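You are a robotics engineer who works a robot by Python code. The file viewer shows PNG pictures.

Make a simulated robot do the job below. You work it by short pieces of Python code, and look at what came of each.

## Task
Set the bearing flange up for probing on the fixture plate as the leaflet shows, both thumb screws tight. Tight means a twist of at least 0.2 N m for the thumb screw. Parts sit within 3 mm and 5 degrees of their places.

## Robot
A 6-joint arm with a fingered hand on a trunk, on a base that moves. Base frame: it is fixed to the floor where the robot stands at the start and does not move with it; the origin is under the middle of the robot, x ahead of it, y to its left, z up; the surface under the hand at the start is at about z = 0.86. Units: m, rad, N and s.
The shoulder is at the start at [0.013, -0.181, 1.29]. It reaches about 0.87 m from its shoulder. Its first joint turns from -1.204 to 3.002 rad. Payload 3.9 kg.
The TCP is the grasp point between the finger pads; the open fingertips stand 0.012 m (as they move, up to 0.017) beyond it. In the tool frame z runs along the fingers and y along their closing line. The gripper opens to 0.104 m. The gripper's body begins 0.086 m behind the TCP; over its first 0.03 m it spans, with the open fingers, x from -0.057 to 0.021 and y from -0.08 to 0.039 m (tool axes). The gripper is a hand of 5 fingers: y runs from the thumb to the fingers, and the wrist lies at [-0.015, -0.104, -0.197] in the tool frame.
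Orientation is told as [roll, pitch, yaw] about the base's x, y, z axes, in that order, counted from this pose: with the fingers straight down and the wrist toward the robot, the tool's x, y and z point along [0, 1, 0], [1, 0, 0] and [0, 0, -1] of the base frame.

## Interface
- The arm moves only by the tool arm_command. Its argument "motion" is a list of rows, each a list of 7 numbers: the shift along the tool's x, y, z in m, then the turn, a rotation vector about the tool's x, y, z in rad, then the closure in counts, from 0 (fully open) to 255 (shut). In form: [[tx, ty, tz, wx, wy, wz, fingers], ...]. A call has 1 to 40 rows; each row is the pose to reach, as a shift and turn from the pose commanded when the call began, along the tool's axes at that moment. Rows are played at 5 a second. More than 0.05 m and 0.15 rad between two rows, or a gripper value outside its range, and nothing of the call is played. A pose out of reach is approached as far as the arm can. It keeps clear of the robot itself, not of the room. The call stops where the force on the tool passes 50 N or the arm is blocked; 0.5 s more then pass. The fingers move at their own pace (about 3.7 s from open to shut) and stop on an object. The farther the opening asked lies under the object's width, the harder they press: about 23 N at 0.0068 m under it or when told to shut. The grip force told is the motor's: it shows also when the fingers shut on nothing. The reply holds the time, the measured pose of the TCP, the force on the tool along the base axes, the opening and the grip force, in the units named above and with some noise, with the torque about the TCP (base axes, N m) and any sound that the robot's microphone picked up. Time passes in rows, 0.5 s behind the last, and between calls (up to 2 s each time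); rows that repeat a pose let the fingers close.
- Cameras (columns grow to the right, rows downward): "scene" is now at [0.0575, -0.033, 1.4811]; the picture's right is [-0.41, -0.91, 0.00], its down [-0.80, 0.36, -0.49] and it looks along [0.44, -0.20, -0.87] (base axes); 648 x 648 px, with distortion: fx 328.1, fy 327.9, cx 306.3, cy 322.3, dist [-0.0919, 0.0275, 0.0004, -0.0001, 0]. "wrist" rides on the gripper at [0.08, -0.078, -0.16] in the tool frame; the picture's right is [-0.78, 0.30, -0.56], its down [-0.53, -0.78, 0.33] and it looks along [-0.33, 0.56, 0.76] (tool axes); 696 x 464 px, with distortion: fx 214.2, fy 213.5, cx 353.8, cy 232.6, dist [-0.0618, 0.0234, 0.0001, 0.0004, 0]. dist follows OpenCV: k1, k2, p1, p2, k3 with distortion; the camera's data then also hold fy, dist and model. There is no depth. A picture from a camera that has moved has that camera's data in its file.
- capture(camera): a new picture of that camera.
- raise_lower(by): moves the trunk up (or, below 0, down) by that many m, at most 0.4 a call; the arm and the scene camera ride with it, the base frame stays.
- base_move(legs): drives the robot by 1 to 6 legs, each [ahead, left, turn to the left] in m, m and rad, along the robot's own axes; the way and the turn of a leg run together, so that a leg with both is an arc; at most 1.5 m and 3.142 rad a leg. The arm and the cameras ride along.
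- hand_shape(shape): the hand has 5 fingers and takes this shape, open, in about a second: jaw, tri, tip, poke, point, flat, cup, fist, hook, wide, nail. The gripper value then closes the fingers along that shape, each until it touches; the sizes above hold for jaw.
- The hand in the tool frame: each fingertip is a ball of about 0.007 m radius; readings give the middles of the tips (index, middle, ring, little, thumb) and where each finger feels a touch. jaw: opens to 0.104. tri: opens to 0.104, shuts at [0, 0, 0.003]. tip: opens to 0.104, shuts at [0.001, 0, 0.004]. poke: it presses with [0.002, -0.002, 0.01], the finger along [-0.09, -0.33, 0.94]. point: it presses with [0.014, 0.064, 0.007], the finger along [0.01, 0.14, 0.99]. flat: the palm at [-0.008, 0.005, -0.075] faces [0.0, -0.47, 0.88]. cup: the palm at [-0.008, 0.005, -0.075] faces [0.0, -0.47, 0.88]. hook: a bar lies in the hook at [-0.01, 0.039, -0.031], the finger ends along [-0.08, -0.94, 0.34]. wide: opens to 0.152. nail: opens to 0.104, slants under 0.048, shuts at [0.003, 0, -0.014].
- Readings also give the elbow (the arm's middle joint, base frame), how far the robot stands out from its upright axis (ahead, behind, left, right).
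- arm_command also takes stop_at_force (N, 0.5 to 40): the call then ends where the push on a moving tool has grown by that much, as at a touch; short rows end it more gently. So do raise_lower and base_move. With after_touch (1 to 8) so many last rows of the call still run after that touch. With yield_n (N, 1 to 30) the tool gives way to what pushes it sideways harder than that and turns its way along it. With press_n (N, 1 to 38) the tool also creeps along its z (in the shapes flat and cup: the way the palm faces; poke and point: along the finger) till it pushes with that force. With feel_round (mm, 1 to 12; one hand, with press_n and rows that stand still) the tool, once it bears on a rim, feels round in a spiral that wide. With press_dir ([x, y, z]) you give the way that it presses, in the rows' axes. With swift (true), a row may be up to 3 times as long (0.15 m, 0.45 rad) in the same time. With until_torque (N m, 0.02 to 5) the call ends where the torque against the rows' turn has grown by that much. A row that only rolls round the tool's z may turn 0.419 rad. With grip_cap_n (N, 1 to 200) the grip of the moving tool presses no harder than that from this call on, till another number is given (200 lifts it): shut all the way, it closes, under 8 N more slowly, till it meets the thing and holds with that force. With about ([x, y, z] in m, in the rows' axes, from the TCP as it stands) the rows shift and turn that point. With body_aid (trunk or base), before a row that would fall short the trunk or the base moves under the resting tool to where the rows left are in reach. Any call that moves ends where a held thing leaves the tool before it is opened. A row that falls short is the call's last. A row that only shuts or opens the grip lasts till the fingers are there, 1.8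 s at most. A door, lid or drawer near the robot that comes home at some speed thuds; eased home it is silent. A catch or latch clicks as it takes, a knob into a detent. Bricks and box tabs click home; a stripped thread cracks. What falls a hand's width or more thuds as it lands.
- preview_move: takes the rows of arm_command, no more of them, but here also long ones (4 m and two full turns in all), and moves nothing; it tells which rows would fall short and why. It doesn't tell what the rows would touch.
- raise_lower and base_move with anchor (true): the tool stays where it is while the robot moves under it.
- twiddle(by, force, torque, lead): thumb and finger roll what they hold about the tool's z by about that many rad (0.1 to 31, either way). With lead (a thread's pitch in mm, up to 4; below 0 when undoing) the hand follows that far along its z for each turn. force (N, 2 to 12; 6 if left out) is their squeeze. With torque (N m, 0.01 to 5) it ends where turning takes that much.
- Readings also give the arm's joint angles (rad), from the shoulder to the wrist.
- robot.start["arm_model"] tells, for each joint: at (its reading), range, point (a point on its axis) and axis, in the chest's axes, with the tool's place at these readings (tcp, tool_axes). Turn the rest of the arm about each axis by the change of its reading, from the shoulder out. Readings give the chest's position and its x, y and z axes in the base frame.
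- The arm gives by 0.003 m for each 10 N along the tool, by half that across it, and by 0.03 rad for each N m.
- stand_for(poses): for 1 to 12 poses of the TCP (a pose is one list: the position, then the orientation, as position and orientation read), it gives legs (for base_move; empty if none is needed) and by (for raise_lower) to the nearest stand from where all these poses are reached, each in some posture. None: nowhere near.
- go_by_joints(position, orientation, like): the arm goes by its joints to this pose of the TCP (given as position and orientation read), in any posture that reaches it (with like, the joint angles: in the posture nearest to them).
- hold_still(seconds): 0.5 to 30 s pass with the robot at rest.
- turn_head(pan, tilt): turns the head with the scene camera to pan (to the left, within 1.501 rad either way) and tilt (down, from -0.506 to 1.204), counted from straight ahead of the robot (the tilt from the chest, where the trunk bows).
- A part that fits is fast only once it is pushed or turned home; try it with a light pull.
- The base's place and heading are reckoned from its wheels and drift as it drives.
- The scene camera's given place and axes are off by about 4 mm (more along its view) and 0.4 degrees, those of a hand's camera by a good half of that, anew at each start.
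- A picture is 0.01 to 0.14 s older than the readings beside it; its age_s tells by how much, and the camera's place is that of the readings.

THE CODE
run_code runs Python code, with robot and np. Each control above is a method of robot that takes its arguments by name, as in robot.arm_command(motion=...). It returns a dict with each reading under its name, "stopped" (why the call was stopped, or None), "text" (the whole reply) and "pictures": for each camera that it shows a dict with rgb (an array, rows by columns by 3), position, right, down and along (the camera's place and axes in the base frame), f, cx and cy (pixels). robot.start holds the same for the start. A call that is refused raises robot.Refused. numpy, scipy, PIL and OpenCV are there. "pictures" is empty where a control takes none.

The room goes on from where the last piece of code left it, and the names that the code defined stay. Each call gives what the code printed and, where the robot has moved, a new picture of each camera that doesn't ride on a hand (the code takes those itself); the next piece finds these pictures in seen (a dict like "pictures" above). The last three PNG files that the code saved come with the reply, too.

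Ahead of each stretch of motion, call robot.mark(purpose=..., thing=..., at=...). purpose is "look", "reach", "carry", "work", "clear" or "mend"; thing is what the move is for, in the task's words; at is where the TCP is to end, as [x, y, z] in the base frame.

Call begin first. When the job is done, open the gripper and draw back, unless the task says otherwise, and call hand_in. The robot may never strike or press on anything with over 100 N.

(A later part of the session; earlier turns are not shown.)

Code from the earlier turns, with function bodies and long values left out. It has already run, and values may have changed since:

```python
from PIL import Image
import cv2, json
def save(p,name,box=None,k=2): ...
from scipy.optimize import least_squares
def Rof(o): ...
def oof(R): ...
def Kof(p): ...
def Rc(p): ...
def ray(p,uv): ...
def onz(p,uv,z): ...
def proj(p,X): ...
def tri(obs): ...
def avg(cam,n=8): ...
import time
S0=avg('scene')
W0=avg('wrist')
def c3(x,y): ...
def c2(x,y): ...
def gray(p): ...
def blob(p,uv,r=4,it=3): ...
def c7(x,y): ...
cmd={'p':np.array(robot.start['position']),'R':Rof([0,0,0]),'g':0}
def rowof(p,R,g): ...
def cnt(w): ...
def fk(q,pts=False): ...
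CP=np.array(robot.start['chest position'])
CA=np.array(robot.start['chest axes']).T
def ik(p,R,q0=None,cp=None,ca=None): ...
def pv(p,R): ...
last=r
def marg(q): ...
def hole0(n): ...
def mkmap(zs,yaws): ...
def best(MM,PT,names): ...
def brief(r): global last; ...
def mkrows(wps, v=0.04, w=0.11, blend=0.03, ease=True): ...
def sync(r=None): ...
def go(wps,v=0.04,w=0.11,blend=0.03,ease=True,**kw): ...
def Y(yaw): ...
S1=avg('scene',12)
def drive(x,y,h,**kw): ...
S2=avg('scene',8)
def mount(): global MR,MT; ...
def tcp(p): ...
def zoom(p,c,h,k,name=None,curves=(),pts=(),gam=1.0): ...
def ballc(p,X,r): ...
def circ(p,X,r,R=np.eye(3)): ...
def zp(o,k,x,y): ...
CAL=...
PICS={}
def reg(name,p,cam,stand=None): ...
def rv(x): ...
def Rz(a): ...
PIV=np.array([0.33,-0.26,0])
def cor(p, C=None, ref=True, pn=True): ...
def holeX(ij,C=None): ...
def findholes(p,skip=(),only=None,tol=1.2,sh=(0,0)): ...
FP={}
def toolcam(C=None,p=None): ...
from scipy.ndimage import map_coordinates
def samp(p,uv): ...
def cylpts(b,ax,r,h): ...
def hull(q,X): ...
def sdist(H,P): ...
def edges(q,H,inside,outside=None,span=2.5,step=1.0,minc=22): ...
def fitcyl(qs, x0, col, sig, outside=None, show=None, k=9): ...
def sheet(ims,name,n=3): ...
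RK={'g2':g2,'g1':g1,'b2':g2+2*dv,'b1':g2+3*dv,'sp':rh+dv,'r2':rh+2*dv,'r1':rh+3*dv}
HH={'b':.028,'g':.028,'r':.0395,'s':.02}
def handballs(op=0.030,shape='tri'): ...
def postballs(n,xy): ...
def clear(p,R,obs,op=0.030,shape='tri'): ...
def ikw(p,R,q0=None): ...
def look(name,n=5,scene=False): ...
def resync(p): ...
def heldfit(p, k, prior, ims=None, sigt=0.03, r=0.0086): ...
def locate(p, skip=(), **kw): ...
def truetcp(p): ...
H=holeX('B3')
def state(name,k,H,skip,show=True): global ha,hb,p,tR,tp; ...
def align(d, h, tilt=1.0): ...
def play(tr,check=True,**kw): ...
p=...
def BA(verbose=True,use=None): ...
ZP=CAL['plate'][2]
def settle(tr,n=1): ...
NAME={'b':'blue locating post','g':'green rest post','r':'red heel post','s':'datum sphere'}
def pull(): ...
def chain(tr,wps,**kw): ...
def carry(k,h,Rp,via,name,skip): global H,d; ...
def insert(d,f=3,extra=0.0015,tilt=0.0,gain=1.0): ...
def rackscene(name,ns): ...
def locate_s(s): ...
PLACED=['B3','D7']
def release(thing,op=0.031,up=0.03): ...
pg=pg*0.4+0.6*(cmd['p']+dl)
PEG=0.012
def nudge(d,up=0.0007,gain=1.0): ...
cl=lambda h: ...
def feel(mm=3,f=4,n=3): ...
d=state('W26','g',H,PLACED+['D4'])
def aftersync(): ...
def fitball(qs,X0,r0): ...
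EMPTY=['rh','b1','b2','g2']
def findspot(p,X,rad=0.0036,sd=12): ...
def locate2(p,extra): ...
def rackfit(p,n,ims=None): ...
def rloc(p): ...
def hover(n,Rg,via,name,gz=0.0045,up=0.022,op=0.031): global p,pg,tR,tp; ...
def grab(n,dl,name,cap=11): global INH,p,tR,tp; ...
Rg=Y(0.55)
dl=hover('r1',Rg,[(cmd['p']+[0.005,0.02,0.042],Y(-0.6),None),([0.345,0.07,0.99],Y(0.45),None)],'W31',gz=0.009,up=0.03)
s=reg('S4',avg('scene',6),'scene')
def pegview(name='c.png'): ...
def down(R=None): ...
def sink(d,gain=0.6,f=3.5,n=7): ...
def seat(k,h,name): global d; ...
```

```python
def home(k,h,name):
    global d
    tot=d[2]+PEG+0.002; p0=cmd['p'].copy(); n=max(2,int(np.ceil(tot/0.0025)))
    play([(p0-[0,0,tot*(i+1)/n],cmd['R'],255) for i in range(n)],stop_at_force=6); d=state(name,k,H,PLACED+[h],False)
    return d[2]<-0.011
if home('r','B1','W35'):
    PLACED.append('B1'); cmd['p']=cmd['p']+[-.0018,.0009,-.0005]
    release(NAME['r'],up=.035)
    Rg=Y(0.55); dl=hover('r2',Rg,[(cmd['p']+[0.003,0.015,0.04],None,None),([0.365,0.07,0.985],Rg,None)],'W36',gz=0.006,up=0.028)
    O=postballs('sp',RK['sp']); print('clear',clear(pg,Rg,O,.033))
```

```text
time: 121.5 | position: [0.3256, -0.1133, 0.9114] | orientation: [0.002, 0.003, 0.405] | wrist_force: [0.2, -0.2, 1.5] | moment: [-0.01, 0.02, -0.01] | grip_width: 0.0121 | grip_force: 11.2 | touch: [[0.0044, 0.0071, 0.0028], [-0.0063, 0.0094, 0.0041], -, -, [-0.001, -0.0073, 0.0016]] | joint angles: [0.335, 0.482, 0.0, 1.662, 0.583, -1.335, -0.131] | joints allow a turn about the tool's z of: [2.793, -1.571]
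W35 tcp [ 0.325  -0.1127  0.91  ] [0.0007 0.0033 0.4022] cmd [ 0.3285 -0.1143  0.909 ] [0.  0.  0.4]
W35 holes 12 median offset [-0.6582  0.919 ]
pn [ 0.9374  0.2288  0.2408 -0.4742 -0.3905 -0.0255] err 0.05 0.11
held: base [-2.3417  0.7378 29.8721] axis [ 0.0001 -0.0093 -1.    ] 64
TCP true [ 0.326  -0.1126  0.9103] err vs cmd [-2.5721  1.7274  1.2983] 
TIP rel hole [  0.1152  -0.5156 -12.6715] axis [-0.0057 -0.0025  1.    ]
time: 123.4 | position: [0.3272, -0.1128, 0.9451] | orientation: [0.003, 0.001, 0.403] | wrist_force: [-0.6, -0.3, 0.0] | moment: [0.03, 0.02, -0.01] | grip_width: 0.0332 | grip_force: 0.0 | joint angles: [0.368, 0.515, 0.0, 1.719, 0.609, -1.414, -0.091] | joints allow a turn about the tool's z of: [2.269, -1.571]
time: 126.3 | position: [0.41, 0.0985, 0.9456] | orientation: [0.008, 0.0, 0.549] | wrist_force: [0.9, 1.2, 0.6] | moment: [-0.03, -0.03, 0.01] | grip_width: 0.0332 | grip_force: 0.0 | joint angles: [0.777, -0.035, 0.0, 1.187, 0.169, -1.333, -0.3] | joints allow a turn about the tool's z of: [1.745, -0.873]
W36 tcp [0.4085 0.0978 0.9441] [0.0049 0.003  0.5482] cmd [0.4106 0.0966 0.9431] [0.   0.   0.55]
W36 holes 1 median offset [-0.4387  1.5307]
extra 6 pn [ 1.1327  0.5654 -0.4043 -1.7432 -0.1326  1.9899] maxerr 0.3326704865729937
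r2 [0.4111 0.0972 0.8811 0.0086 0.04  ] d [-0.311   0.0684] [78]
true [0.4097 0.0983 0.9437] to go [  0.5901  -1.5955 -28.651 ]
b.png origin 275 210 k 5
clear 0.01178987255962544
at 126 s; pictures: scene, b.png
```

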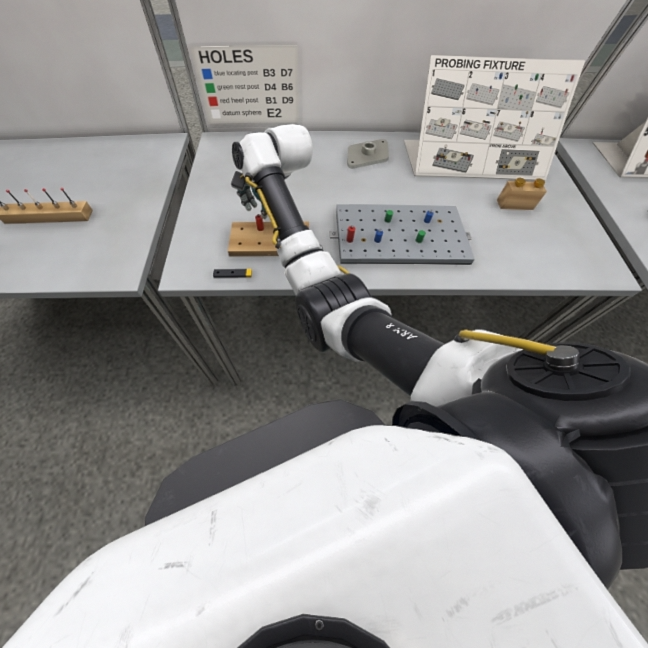

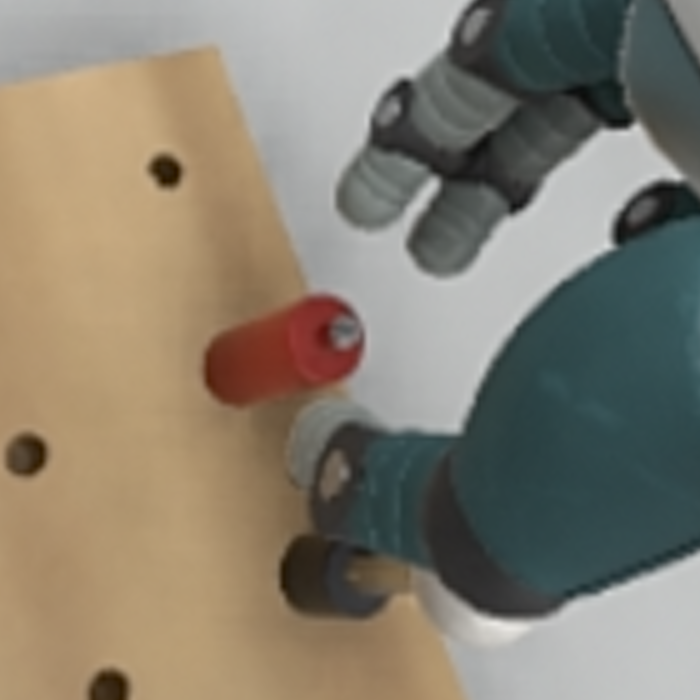

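```python
if grab('r2',dl,'W37'):
    carry('r','D9',Y(-0.3),[([0.362,0.065,0.998],Y(0.5),None)],'W38',PLACED); pegview()
```

```text
time: 130.1 | position: [0.4098, 0.0961, 0.9167] | orientation: [0.008, -0.001, 0.549] | wrist_force: [0.9, 0.6, 0.4] | mean force: [-0.11, 0.31, -0.29] | moment: [0.0, 0.0, -0.02] | grip_width: 0.0116 | grip_force: 7.8 | touch: [[0.0048, 0.0052, 0.0045], [-0.0052, 0.0075, 0.004], -, -, [-0.0012, -0.0099, 0.0018]] | joint angles: [0.756, -0.03, 0.0, 1.129, 0.178, -1.257, -0.318] | joints allow a turn about the tool's z of: [1.571, -0.698]
[[0.0087, 0.0103, 0.0042], [-0.0089, 0.0121, 0.003], [-0.0249, -0.0072, -0.0603], [-0.0364, -0.0083, -0.0669], [0.0001, -0.0148, 0.0033]]
W37 tcp [0.4096 0.0967 0.9155] [0.0043 0.0032 0.5478] cmd [0.411  0.0955 0.9146] [0.   0.   0.55]
W37 holes 1 median offset [0.1456 1.3195]
extra 5 pn [ 0.5984  0.2014 -0.5967 -0.8928 -0.0531  1.9681] maxerr 0.34298840138706055
r2 [0.4095 0.0967 0.8811 0.0075 0.0402] d [-1.9014 -0.4166] [60]
INH [ 0.016  -0.6202 33.858 ]
time: 136.0 | position: [0.3391, -0.4005, 0.9316] | orientation: [0.003, 0.004, -0.297] | wrist_force: [0.6, -0.5, -0.3] | moment: [-0.04, 0.0, 0.01] | grip_width: 0.0111 | grip_force: 7.9 | touch: [[0.0059, 0.0053, 0.004], [-0.0066, 0.0074, 0.0039], -, -, [-0.0009, -0.0103, 0.0016]] | joint angles: [0.387, 0.895, 0.0, 1.187, 0.67, -1.063, 0.246] | joints allow a turn about the tool's z of: [1.396, -0.698]
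[[0.0091, 0.0078, 0.0041], [-0.0088, 0.011, 0.0027], [-0.0249, -0.0041, -0.0662], [-0.0369, -0.0048, -0.0701], [0.0001, -0.0148, 0.0033]]
W38 tcp [ 0.3403 -0.401   0.9314] [ 0.0009  0.0042 -0.2973] cmd [ 0.3401 -0.4025  0.9319] [ 0.   0.  -0.3]
W38 holes 26 median offset [-0.4512 -0.5719]
pn [-0.1909 -0.7276  0.6977  1.2295  1.4538  0.4187] err 0.11 0.42
held: base [-0.9819 -0.5639 33.8971] axis [-0.0214 -0.0424 -1.    ] 63
TCP true [ 0.3399 -0.4015  0.9319] err vs cmd [-0.2276  0.9468 -0.0427] 
TIP rel hole [-0.1454  0.2253  4.9317] axis [-0.0415 -0.0115  0.9991]
c.png origin 318 271 k 20
at 136 s; pictures: scene, a.png, c.png
```

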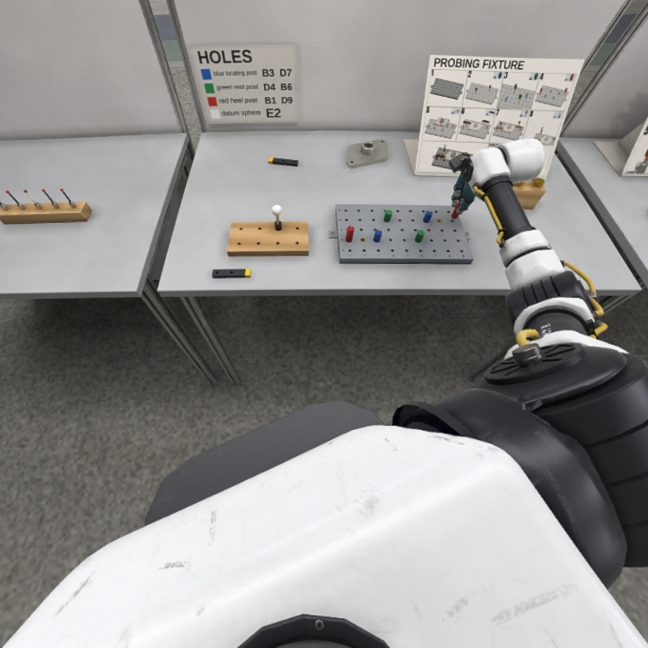

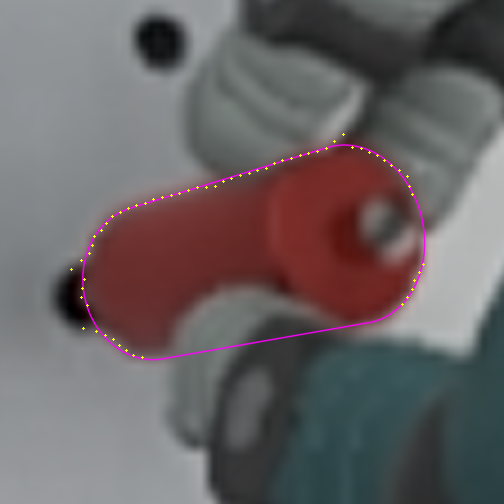

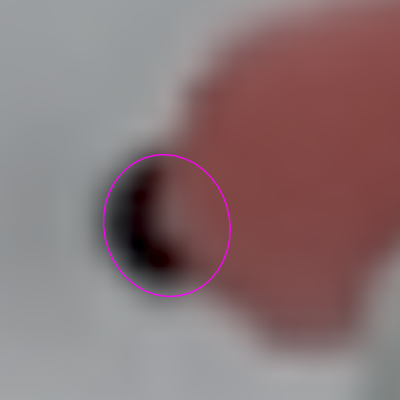

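```python
sink(d,n=8); d=state('W39','r',H,PLACED+['D9'])
if d[2]<-0.003: print(home('r','D9','W40'))
```

```text
time: 138.1 | position: [0.3394, -0.4006, 0.9206] | orientation: [0.002, 0.003, -0.3] | wrist_force: [0.0, 1.2, 0.2] | mean force: [0.01, 0.03, -0.31] | moment: [0.02, 0.01, 0.01] | grip_width: 0.0111 | grip_force: 7.8 | touch: [[0.0049, 0.0046, 0.004], [-0.0061, 0.0073, 0.003], -, -, [-0.0013, -0.01, 0.0021]] | joint angles: [0.389, 0.876, 0.0, 1.157, 0.66, -1.038, 0.232] | joints allow a turn about the tool's z of: [1.396, -0.698]
W39 tcp [ 0.3398 -0.402   0.9194] [ 0.0026  0.0033 -0.2997] cmd [ 0.3402 -0.4026  0.9206] [ 0.   0.  -0.3]
W39 holes 26 median offset [ 0.225  -0.1503]
pn [ 0.3302 -0.1179  0.6205  0.5951  2.6771  2.3733] err 0.11 0.39
held: base [-0.6998 -0.5109 33.8801] axis [-0.0299 -0.0426 -1.    ] 61
TCP true [ 0.3399 -0.4019  0.9199] err vs cmd [-0.3083  0.6729 -0.7338] 
TIP rel hole [ 0.0332  0.1959 -7.0803] axis [-0.0443 -0.0201  0.9988]
time: 139.1 | position: [0.3392, -0.4011, 0.9153] | orientation: [0.002, 0.003, -0.3] | wrist_force: [0.4, 0.4, 1.5] | moment: [0.02, 0.03, 0.01] | grip_width: 0.0112 | grip_force: 7.9 | touch: [[0.0052, 0.006, 0.0036], [-0.0061, 0.0073, 0.004], -, -, [-0.001, -0.0101, 0.0017]] | joint angles: [0.389, 0.869, 0.0, 1.147, 0.656, -1.026, 0.227] | joints allow a turn about the tool's z of: [1.396, -0.698]
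W40 tcp [ 0.34   -0.4005  0.9151] [ 0.0016  0.0032 -0.2987] cmd [ 0.3402 -0.4026  0.9137] [ 0.   0.  -0.3]
W40 holes 25 median offset [-1.8239 -0.7359]
pn [-0.0863 -1.5741  0.1723  1.0125  1.2189  1.4815] err 0.13 0.48
held: base [-0.6842 -0.4026 33.8316] axis [-0.0297 -0.0346 -1.    ] 64
TCP true [ 0.3399 -0.4019  0.9151] err vs cmd [-0.3148  0.735   1.4545] 
TIP rel hole [  0.1008   0.2419 -11.7672] axis [-0.0379 -0.0217  0.999 ]
True
at 139 s; pictures: scene, a.png
```

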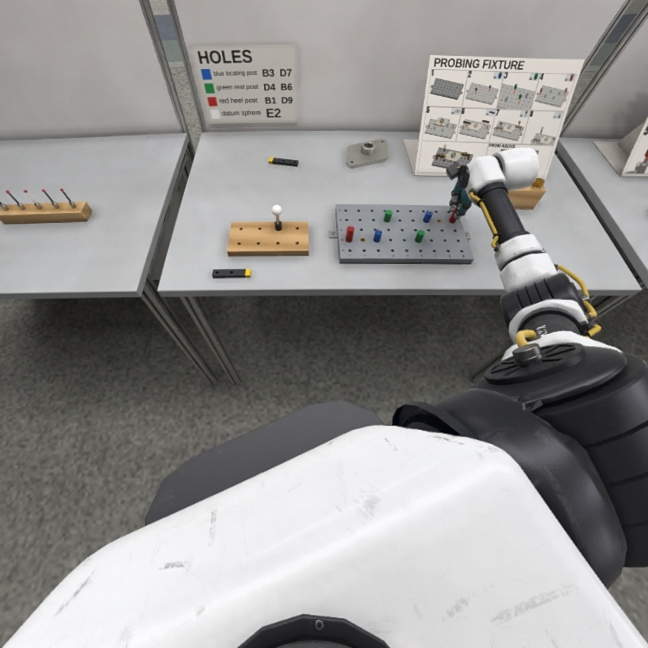

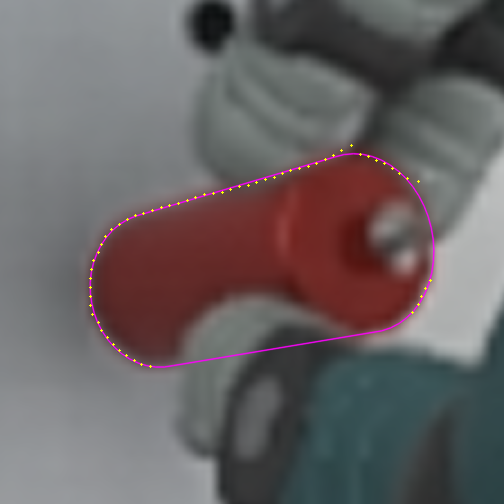

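```python
PLACED.append('D9')
# check of the wrist camera's intrinsics on the plate views
ws=[q for q in PICS.values() if q['cam']=='wrist' and len(q['holes'])>=14]
obj=[holeX(list(q['holes'])).astype(np.float32)-np.float32([0.3,-0.2,ZP]) for q in ws]; 
for o in obj: o[:,2]=0
img=[np.array(list(q['holes'].values()),np.float32) for q in ws]
for fl in (cv2.CALIB_FIX_FOCAL_LENGTH|cv2.CALIB_FIX_PRINCIPAL_POINT|cv2.CALIB_FIX_K1|cv2.CALIB_FIX_K2|cv2.CALIB_FIX_TANGENT_DIST,cv2.CALIB_FIX_TANGENT_DIST,0):
    o=cv2.calibrateCameraExtended(obj,img,(696,464),Kof(W0),np.array(W0['dist']).copy(),flags=cv2.CALIB_USE_INTRINSIC_GUESS|cv2.CALIB_FIX_K3|fl); print(len(ws),o[0],o[1][[0,1,0,1],[0,1,2,2]],o[2].ravel(),o[5].ravel()[:8])
print('leaflet TL',tri([(cor(S1),zp((335,80),7,76,158)),(cor(W0),c2(908,261)),(cor(S2),(429.5,56))]))
print('leaflet BL',tri([(cor(S1),zp((335,80),7,120,1092)),(cor(W0),c2(633,508))]))
sheet([zoom(S0,(293,215),35,8,gam=.8),zoom(W0,(293,174),56,5,gam=.8)],'a.png',2)
```

```text
27 0.12339486241278959 [214.2 213.5 353.8 232.6] [-0.0618  0.0234  0.0001  0.0004  0.    ] [0. 0. 0. 0. 0. 0. 0. 0.]
27 0.07244960400320091 [213.3598 213.4417 353.9787 232.3584] [-0.0613  0.0231  0.0001  0.0004  0.    ] [0.2466 0.2201 0.1844 0.1239 0.0001 0.0001 0.     0.    ]
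27 0.07205404391509311 [213.4672 213.293  353.8417 232.3813] [-0.0612  0.0231  0.0003  0.0006  0.    ] [0.2573 0.2275 0.1875 0.1236 0.0002 0.0001 0.0001 0.0001]
leaflet TL (array([ 0.7077, -0.4201,  1.1234]), [array([-0.2146, -0.0854]), array([-1.5688,  0.3214]), array([ 0.7403, -0.7053])])
leaflet BL (array([ 0.5605, -0.3914,  0.862 ]), [array([0.1725, 0.0606]), array([-0.0704, -0.2386])])
at 139 s; pictures: a.png
```

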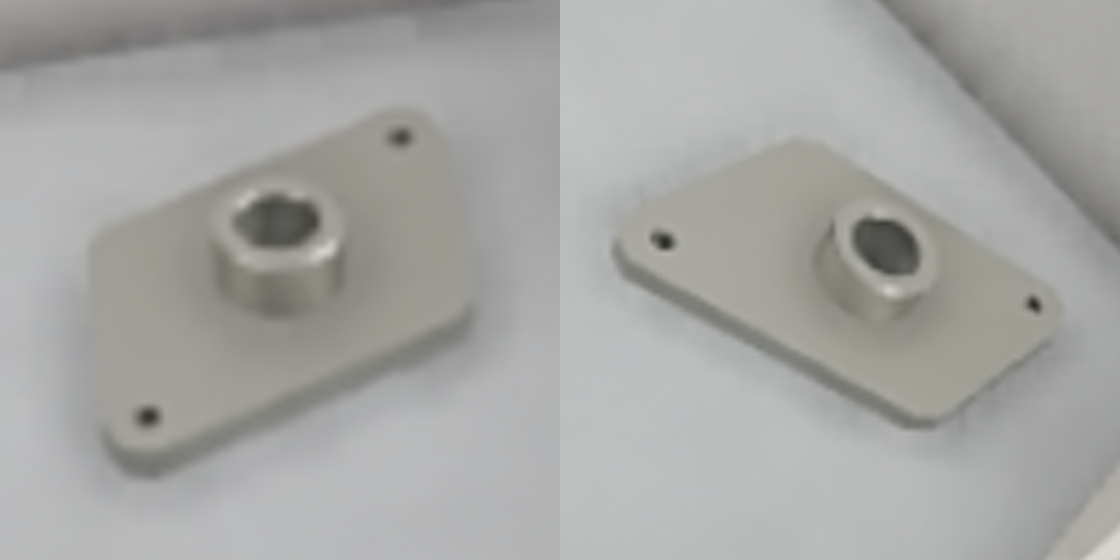

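```python
WI=dict(f=213.42,fy=213.42,cx=353.95,cy=232.37,dist=np.array([-0.0613,0.0231,0.00015,0.00045,0]))
for q in PICS.values():
    if q['cam']=='wrist': q.update(WI)
_reg=reg
def reg(name,p,cam,stand=None):
    if cam=='wrist': p.update(WI)
    return _reg(name,p,cam,stand)
t=time.time()
BA(use=['S0','S2','SW7','W0','W1','W2','W3','W6','W7','W10','W13','W16','W17','W20','W23','W26','W27','W28','W29','W30','W33','W38','W40']); print(time.time()-t)
ZP=CAL['plate'][2]
print('boss top',tri([(cor(S0),zp((258,180),8,279,221)),(cor(W0),zp((237,118),5,887-560,247))]))
```

```text
S0 43 rms 0.06 0.11 [-0.1 -0.1 -0.  -0.1  0.3 -0.1]
W0 30 rms 0.04 0.03 [ 0.1  0.2  0.3  0.2  0.6 -0.7]
W1 3 rms 0.06 0.00 [0.3 0.1 1.  0.1 0.1 0.5]
S2 39 rms 0.06 0.06 [ 0.   0.  -0.   0.1 -0.1 -0. ]
W2 2 rms 0.06 0.10 [ 0.1  0.5 -0.5  0.1 -0.1  0.3]
W3 0 rms 0.00 0.03 [ 0.1 -0.3  0.2 -0.2 -0.1 -0.1]
W6 0 rms 0.00 0.06 [-0.3 -0.6  0.1 -0.3  0.1 -0.3]
W7 27 rms 0.05 0.04 [0.1 0.6 0.2 0.1 0.4 0.1]
SW7 23 rms 0.06 0.04 [ 0.   0.1  0.   0.1 -0.1 -0. ]
W10 27 rms 0.04 0.05 [-0.2  0.5 -0.   0.2 -0.2  0.4]
W13 26 rms 0.05 0.06 [ 0.4 -0.6  0.5  0.4 -0.9 -0.1]
W16 36 rms 0.05 0.00 [-0.5  0.8 -0.3  1.   0.1  0.2]
W17 35 rms 0.05 0.00 [ 0.9 -0.7  0.3  0.2 -0.8  0.1]
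W20 32 rms 0.05 0.00 [ 0.2 -1.  -0.8 -0.2 -0.2 -0.2]
W23 31 rms 0.05 0.00 [-0.2  0.1  0.1 -0.3  0.4 -0.1]
W26 30 rms 0.05 0.00 [ 0.1  0.4 -2.3  1.1  0.3 -1. ]
W27 26 rms 0.07 0.00 [-0.4  0.4 -0.  -0.7  0.8 -0. ]
W28 30 rms 0.09 0.00 [-0.7 -0.3  0.6  0.3  0.5 -0.5]
W29 27 rms 0.06 0.00 [ 0.3 -0.1 -0.6 -0.8 -0.2  0.8]
W30 24 rms 0.04 0.00 [-0.5 -1.2 -0.6 -0.3  0.3 -0.6]
W33 18 rms 0.04 0.00 [0.3 0.7 0.4 0.4 0.1 0.2]
W38 26 rms 0.05 0.00 [-0.   0.5  0.6 -0.2  0.3 -0.1]
W40 25 rms 0.05 0.00 [ 0.1 -0.3  0.  -0.4  0.3  0.9]
tool [-0.8191 -0.802   0.0354  0.0558  0.1454  0.7643]
wrist [-1.0446 -0.0475  4.1038  1.3214 -0.1389  1.3095] [0.3021 0.3412 0.8009 0.8682 0.672  1.0843] 
scene [-0.1837  0.508  -6.4015 -1.7081  3.1494  4.1715] 
plate [ 0.2947 -0.1073  0.8786 -0.2039  0.035 ] [0.0004 0.0004 0.0008 0.0014] 
drift {1: array([0., 0., 0.]), 0: array([ 0.0062, -0.0008,  0.0039])}
{'f1': array([ 0.6444, -0.2166,  0.8705]), 'f2': array([ 0.7327, -0.3461,  0.8702]), 'g1': array([0.3547, 0.0595, 0.9061]), 'g2': array([0.3454, 0.0126, 0.905 ]), 'rh': array([0.3942, 0.0028, 0.8787]), 'sn_h': array([0.3036, 0.2158, 0.8698])}
14.221627235412598
boss top (array([ 0.6886, -0.282 ,  0.8913]), [array([-0.0177, -0.0307]), array([-0.0166,  0.0433])])
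at 139 s; pictures: none, as the robot has not moved
```

```python
for k in RK: RK[k]=RK[k]+[.0018,-.0004]
def rect(q,O,R,hx,hy,s=4,gam=.8):
    # top view of the plane through O with axes R[:,0] (right) and R[:,1] (up); s px per mm
    a,b=np.meshgrid((np.arange(int(2*hx*s))+.5)/s-hx,hy-(np.arange(int(2*hy*s))+.5)/s)
    X=np.array(O)+(a[...,None]*R[:,0]+b[...,None]*R[:,1])/1000
    c=(X-q['position'])@Rc(q); x=c[...,0]/c[...,2]; y=c[...,1]/c[...,2]; r2=x*x+y*y; k1,k2,p1,p2,_=q['dist']; f=1+k1*r2+k2*r2*r2
    u=q['f']*(x*f+2*p1*x*y+p2*(r2+2*x*x))+q['cx']; v=q['fy']*(y*f+p1*(r2+2*y*y)+2*p2*x*y)+q['cy']
    im=cv2.remap(q['fl'].astype(np.float32),u.astype(np.float32),v.astype(np.float32),cv2.INTER_CUBIC)
    return np.ascontiguousarray((255*(np.clip(im,0,255)/255)**gam).astype(np.uint8))
def grid(im,hx,hy,s,st=10):
    for x in range(-(hx//st)*st,hx+1,st):
        for y in range(-(hy//st)*st,hy+1,st): cv2.circle(im,(int((x+hx)*s),int((hy-y)*s)),2 if x%50==0 and y%50==0 else 1,(255,0,255),-1)
    return im
FC=(FP['f1']+FP['f2'])/2; dd=FP['f2']-FP['f1']; FA=np.arctan2(dd[1],dd[0])-np.arctan2(35,70); print(FC,FA,np.linalg.norm(dd))
sheet([grid(rect(cor(q),FC+[0,0,dz],Rz(FA),95,60),95,60,4) for dz in(0,.021) for q in(S0,W0)],'a.png',2)
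def ikb(p,R,b,q0=(0.8,0.2,0,0.9,0,-1.3,0.3),dz=0):
    D=Rz(b[2]); q,e,m,_=ik(D.T@(np.array(p)-[b[0],b[1],dz]),D.T@R,q0); return q,(min(marg(q),m) if e<1e-3 else -.99)
for b in[(0.0,0.0,0.0),(0.0,0.0,0.216),(-0.02,-0.1,0.216),(-0.05,-0.1,0.216),(-0.04,-0.2,0.216),(-0.07,-0.2,0.216),(-0.07,-0.2,0.3)]:
    print(b,'edge dist %.3f'%(-(np.array(b[:2])-[.295,.357])@[.9775,-.211]),[(y,round(min(ikb([*FC[:2],z],Y(y),b)[1] for z in(.885,.97)),2)) for y in(-1.5,-1.2,-0.9,-0.6,-0.3,0,0.3,0.6)])
```

```text
[ 0.6886 -0.2813  0.8703] -1.4361408052219347 0.1566783087003615
(0.0, 0.0, 0.0) edge dist 0.213 [(-1.5, -0.99), (-1.2, -0.99), (-0.9, np.float64(-0.07)), (-0.6, np.float64(0.06)), (-0.3, np.float64(0.11)), (0, np.float64(0.12)), (0.3, np.float64(0.06)), (0.6, -0.99)]
(0.0, 0.0, 0.216) edge dist 0.213 [(-1.5, -0.99), (-1.2, np.float64(0.04)), (-0.9, np.float64(0.15)), (-0.6, np.float64(0.21)), (-0.3, np.float64(0.25)), (0, np.float64(0.26)), (0.3, np.float64(0.23)), (0.6, np.float64(0.16))]
(-0.02, -0.1, 0.216) edge dist 0.211 [(-1.5, -0.99), (-1.2, -0.99), (-0.9, np.float64(0.04)), (-0.6, np.float64(0.14)), (-0.3, np.float64(0.19)), (0, np.float64(0.22)), (0.3, np.float64(0.21)), (0.6, np.float64(0.15))]
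(-0.05, -0.1, 0.216) edge dist 0.241 [(-1.5, -0.99), (-1.2, -0.99), (-0.9, -0.99), (-0.6, np.float64(-0.01)), (-0.3, np.float64(0.08)), (0, np.float64(0.1)), (0.3, np.float64(0.08)), (0.6, -0.99)]
(-0.04, -0.2, 0.216) edge dist 0.210 [(-1.5, -0.99), (-1.2, -0.99), (-0.9, -0.99), (-0.6, np.float64(-0.07)), (-0.3, np.float64(0.06)), (0, np.float64(0.11)), (0.3, np.float64(0.11)), (0.6, np.float64(0.05))]
(-0.07, -0.2, 0.216) edge dist 0.239 [(-1.5, -0.99), (-1.2, -0.99), (-0.9, -0.99), (-0.6, -0.99), (-0.3, -0.99), (0, -0.99), (0.3, -0.99), (0.6, -0.99)]
(-0.07, -0.2, 0.3) edge dist 0.239 [(-1.5, -0.99), (-1.2, -0.99), (-0.9, -0.99), (-0.6, -0.99), (-0.3, np.float64(-0.03)), (0, np.float64(0.03)), (0.3, np.float64(0.03)), (0.6, -0.99)]
at 139 s; pictures: a.png
```

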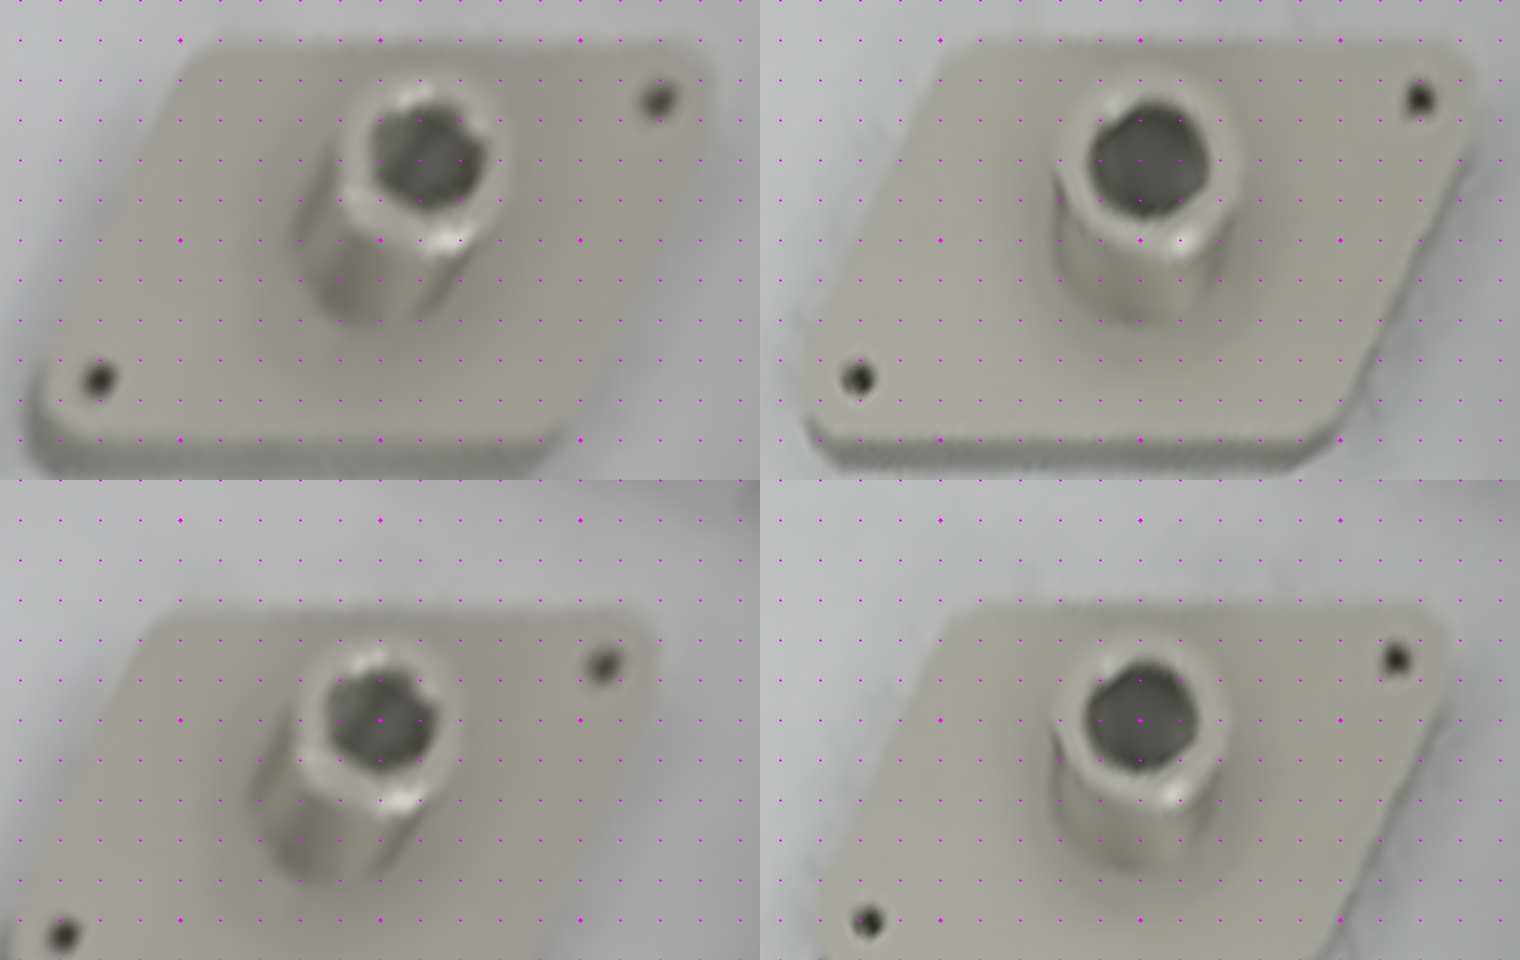

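```python
release(NAME['r'],up=.033)
B=np.array([-0.008,0.02,0.216]); Rg=Y(-0.3); pg=np.r_[FC[:2],0.886]
robot.mark(purpose='reach',thing='bearing flange',at=list(pg))
def prepose(P,R,B):
    b=np.array(last['robot x, y, heading']); D=Rz(b[2]-B[2]); return D@(np.array(P)-[B[0],B[1],0])+[b[0],b[1],0],D@R
P,R=prepose(pg+[-0.005,0.005,0.08],Rg,B); print(P)
q=ikb(pg,Rg,B)[0]; print((fk(q,True)@CA.T+CP)@Rz(B[2]).T+[B[0],B[1],0])
r=go([(cmd['p']+[0.01,0.025,0.025],None,None),(P,R,cnt(0.062))],v=0.035)
p=look('W41',5,True); locate(p,skip=PLACED); save(p,'w.png',(80,60,480,464),2.5)
```

```text
time: 141.0 | position: [0.3393, -0.4022, 0.9467] | orientation: [0.0, 0.003, -0.3] | wrist_force: [-0.9, 0.6, -0.2] | moment: [-0.03, 0.01, 0.0] | grip_width: 0.0326 | grip_force: 0.0 | joint angles: [0.386, 0.918, 0.0, 1.218, 0.684, -1.091, 0.262] | joints allow a turn about the tool's z of: [1.396, -0.698]
[ 0.4238 -0.1653  0.966 ]
[[ 0.0286 -0.0858  1.2898]
 [ 0.0436 -0.1539  1.2899]
 [ 0.2791 -0.21    1.0622]
 [ 0.379  -0.2132  1.0449]
 [ 0.5843 -0.2649  1.0832]
 [ 0.6159 -0.2747  1.0393]]
time: 143.4 | position: [0.4225, -0.1648, 0.9673] | orientation: [0.0, 0.004, -0.3] | wrist_force: [0.7, 0.5, 0.0] | moment: [0.04, 0.01, 0.01] | grip_width: 0.0602 | grip_force: 0.0 | joint angles: [0.709, 0.346, 0.0, 1.234, 0.042, -1.344, 0.375] | joints allow a turn about the tool's z of: [1.222, -1.222]
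W41 tcp [ 0.4229 -0.1638  0.9669] [-0.0005  0.0037 -0.2982] cmd [ 0.4238 -0.1653  0.966 ] [ 0.   0.  -0.3]
W41 holes 29 median offset [-0.4249 -0.2752]
pn [ 0.0571 -1.024  -0.0734  0.8849  1.1885 -0.6044] err 0.06 0.13
at 143 s; pictures: scene, w.png
```

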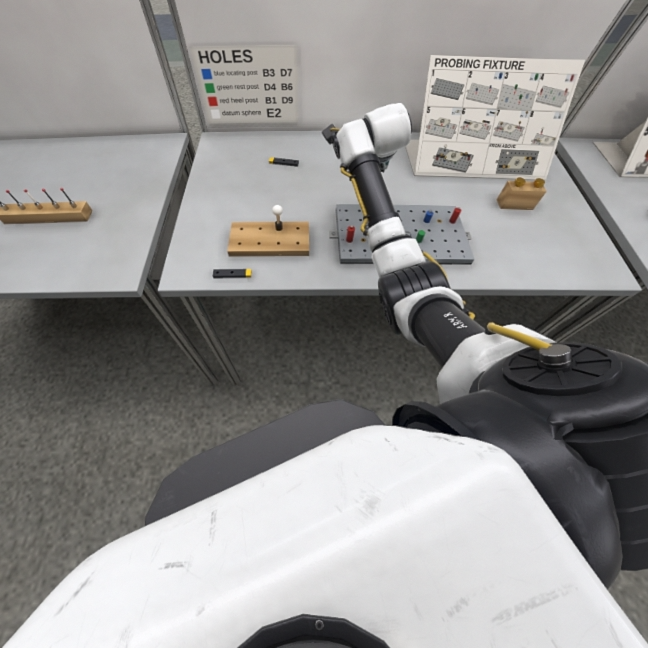

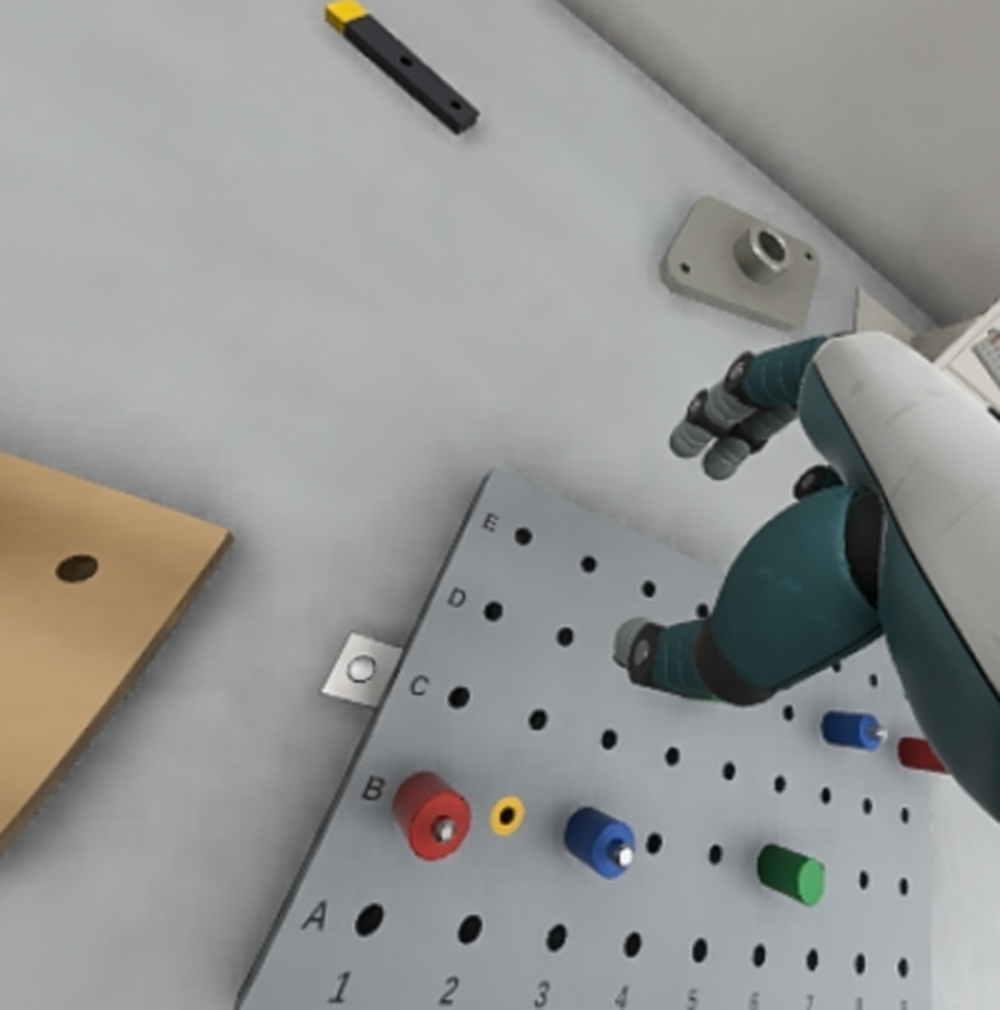

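```python
s=PICS['SW41']; findholes(s,skip=PLACED); locate_s(s)
KIND={'B3':'b','D7':'b','D4':'g','B6':'g','B1':'r','D9':'r'}
for h,ps in[('B1',['W41','SW41','W40']),('B3',['W41','W40']),('B6',['W41','SW41','W40']),('D7',['W41','SW41','W40']),('D4',['W40','W33']),('D9',['SW41'])]:
    k=KIND[h]
    try:
        x,ne=fitcyl([cor(PICS[q]) for q in ps],[*holeX(h),.0086,HH[k],0,0],k,[.002,.002,.002,.0005,.0002,.02,.02]); print(h,(x[:3]-holeX(h))*1000,x[3:],ne)
    except Exception as e: print(h,e)
r=drive(*B); STAND=2; CAL['drift'][2]=np.zeros(3)
p=look('W42',6,True); save(p,'w.png',None,2)
```

```text
SW41 holes 17 median offset [0.0588 0.0614]
B1 [-0.1422 -0.4198 -0.3955] [ 0.0088  0.0399 -0.0063 -0.0033] [74, 44, 0]
B3 [-0.1635  0.3103  0.1216] [ 0.0088  0.028   0.0032 -0.0008] [78, 0]
B6 [0.118  1.1935 1.1193] [ 0.0089  0.0271 -0.0118 -0.0499] [82, 32, 102]
D7 [-0.329  -0.1517 -0.0162] [ 0.0088  0.0278  0.0026 -0.0055] [64, 35, 80]
D4 [-0.308  -0.2938 -0.0946] [0.0088 0.0279 0.0025 0.0005] [131, 76]
D9 [-0.226  -0.1474 -0.4101] [ 0.0081  0.04   -0.0066  0.0035] [43]
time: 146.2 | position: [0.681, -0.2641, 0.9679] | orientation: [0.002, 0.002, -0.286] | wrist_force: [0.1, 0.2, -0.7] | moment: [-0.02, 0.0, 0.02] | grip_width: 0.0604 | grip_force: 0.0 | joint angles: [0.707, 0.347, 0.0, 1.236, 0.044, -1.346, 0.377]
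[-0.0133, 0.0266, 0.226] None
W42 tcp [ 0.6822 -0.264   0.967 ] [ 0.0007  0.004  -0.2874] cmd [ 0.681  -0.2641  0.9679] [ 0.002  0.002 -0.286]
at 146 s; pictures: scene, w.png
```

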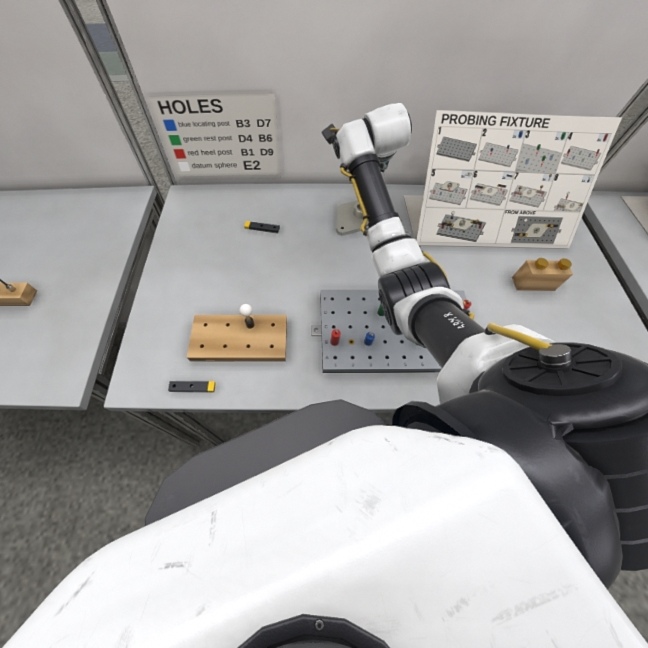

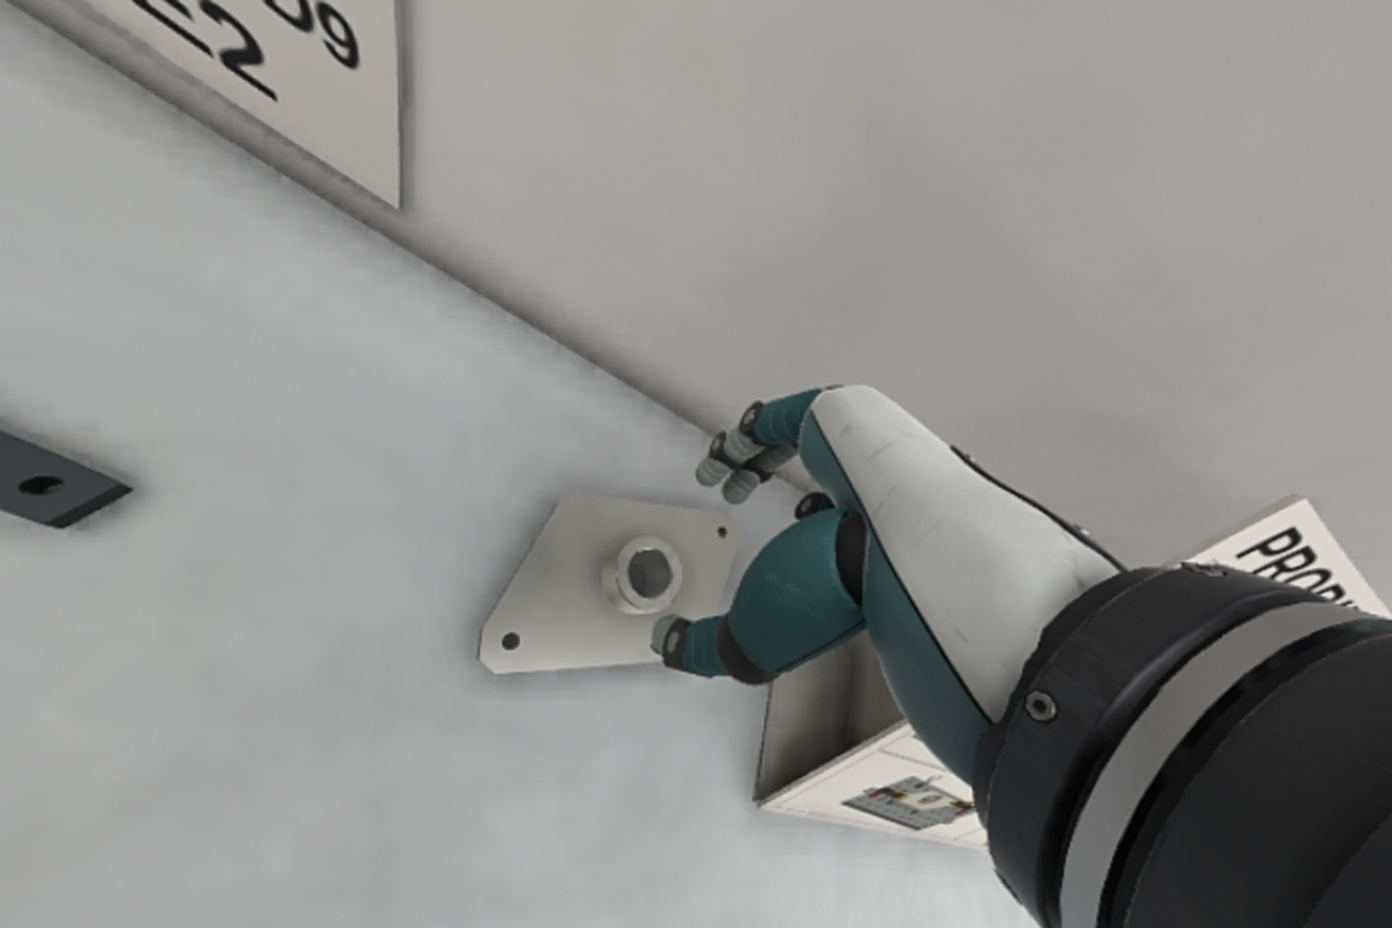

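```python
ims=[]; h='B6'
x,ne=fitcyl([cor(PICS[q]) for q in('W41','W40','W35','S4')],[*holeX(h),.0088,.028,0,0],'g',[.002,.002,.002,.0005,.0002,.03,.03],show=ims); print(h,(x[:3]-holeX(h))*1000,x[3:],ne); sheet(ims,'a.png',4)
def setdrift(s,extra=()):
    st=s['stand']; g=cv2.GaussianBlur(gray(s),(0,0),1.0)-cv2.GaussianBlur(gray(s),(0,0),3)
    uv=proj(cor(s),holeX([(i,j) for i in range(5) for j in range(9)])); bst=None
    for a in np.arange(-5,5.1,.5):
        for b in np.arange(-4,4.1,.5):
            v=np.clip(map_coordinates(g,[uv[:,1]+b,uv[:,0]+a],order=1),-40,0).sum()
            if bst is None or v<bst[0]: bst=(v,a,b)
    findholes(s,skip=PLACED,sh=bst[1:]); X=list(holeX(list(s['holes']))); U_=list(s['holes'].values())
    def f(x):
        C=dict(CAL); C['drift']={st:x}; return (proj(cor(s,C),X)-np.array(U_)).ravel()/.2
    CAL['drift'][st]=least_squares(f,CAL['drift'][st],x_scale=1e-3,loss='soft_l1').x
    for n in EMPTY:
        b=findspot(s,np.r_[RK[n],ZP])
        if b is not None: X.append(np.r_[RK[n],ZP]); U_.append(b)
    o=least_squares(f,CAL['drift'][st],x_scale=1e-3,loss='soft_l1'); CAL['drift'][st]=o.x; print('drift',o.x*1000,len(X),'rms',np.sqrt((o.fun**2).mean())*.2)
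setdrift(PICS['SW42'])
def odo(P):
    d=CAL['drift'][STAND]; return Rz(-d[2])@(np.array(P)-PIV-[d[0],d[1],0])+PIV
def odoR(R): return Rz(-CAL['drift'][STAND][2])@R
q=cor(p); f1=onz(q,blob(p,c2(511,641),6.5),.8703); f2=onz(q,blob(p,c2(722,532),4),.8703); print(f1,f2,FP['f1'],FP['f2'],np.linalg.norm(f2-f1))
FC2=(f1+f2)/2; FA2=np.arctan2(*(f2-f1)[1::-1])-np.arctan2(35,70); print(FC2,FA2,FC,FA)
Image.fromarray(grid(rect(q,FC2,Rz(FA2),95,60,7),95,60,7)).save('b.png')
tp,tR=truetcp(p); print(tp,oof(tR))
```

```text
B6 [-1.4987  1.4584  0.8693] [ 0.0089  0.0271  0.0466 -0.0611] [70, 99, 111, 35]
SW42 holes 17 median offset [-0.9899  3.1721]
drift [ 6.6815 -4.2205 -2.1597] 23 rms 0.09241609415200151
[ 0.6455 -0.216   0.8703] [ 0.734  -0.3456  0.8703] [ 0.6444 -0.2166  0.8705] [ 0.7327 -0.3461  0.8702] 0.15694742239396814
[ 0.6898 -0.2808  0.8703] -1.4349974202358395 [ 0.6886 -0.2813  0.8703] -1.4361408052219347
[ 0.6889 -0.2689  0.967 ] [ 0.0007  0.004  -0.2896]
at 146 s; pictures: a.png, b.png
```

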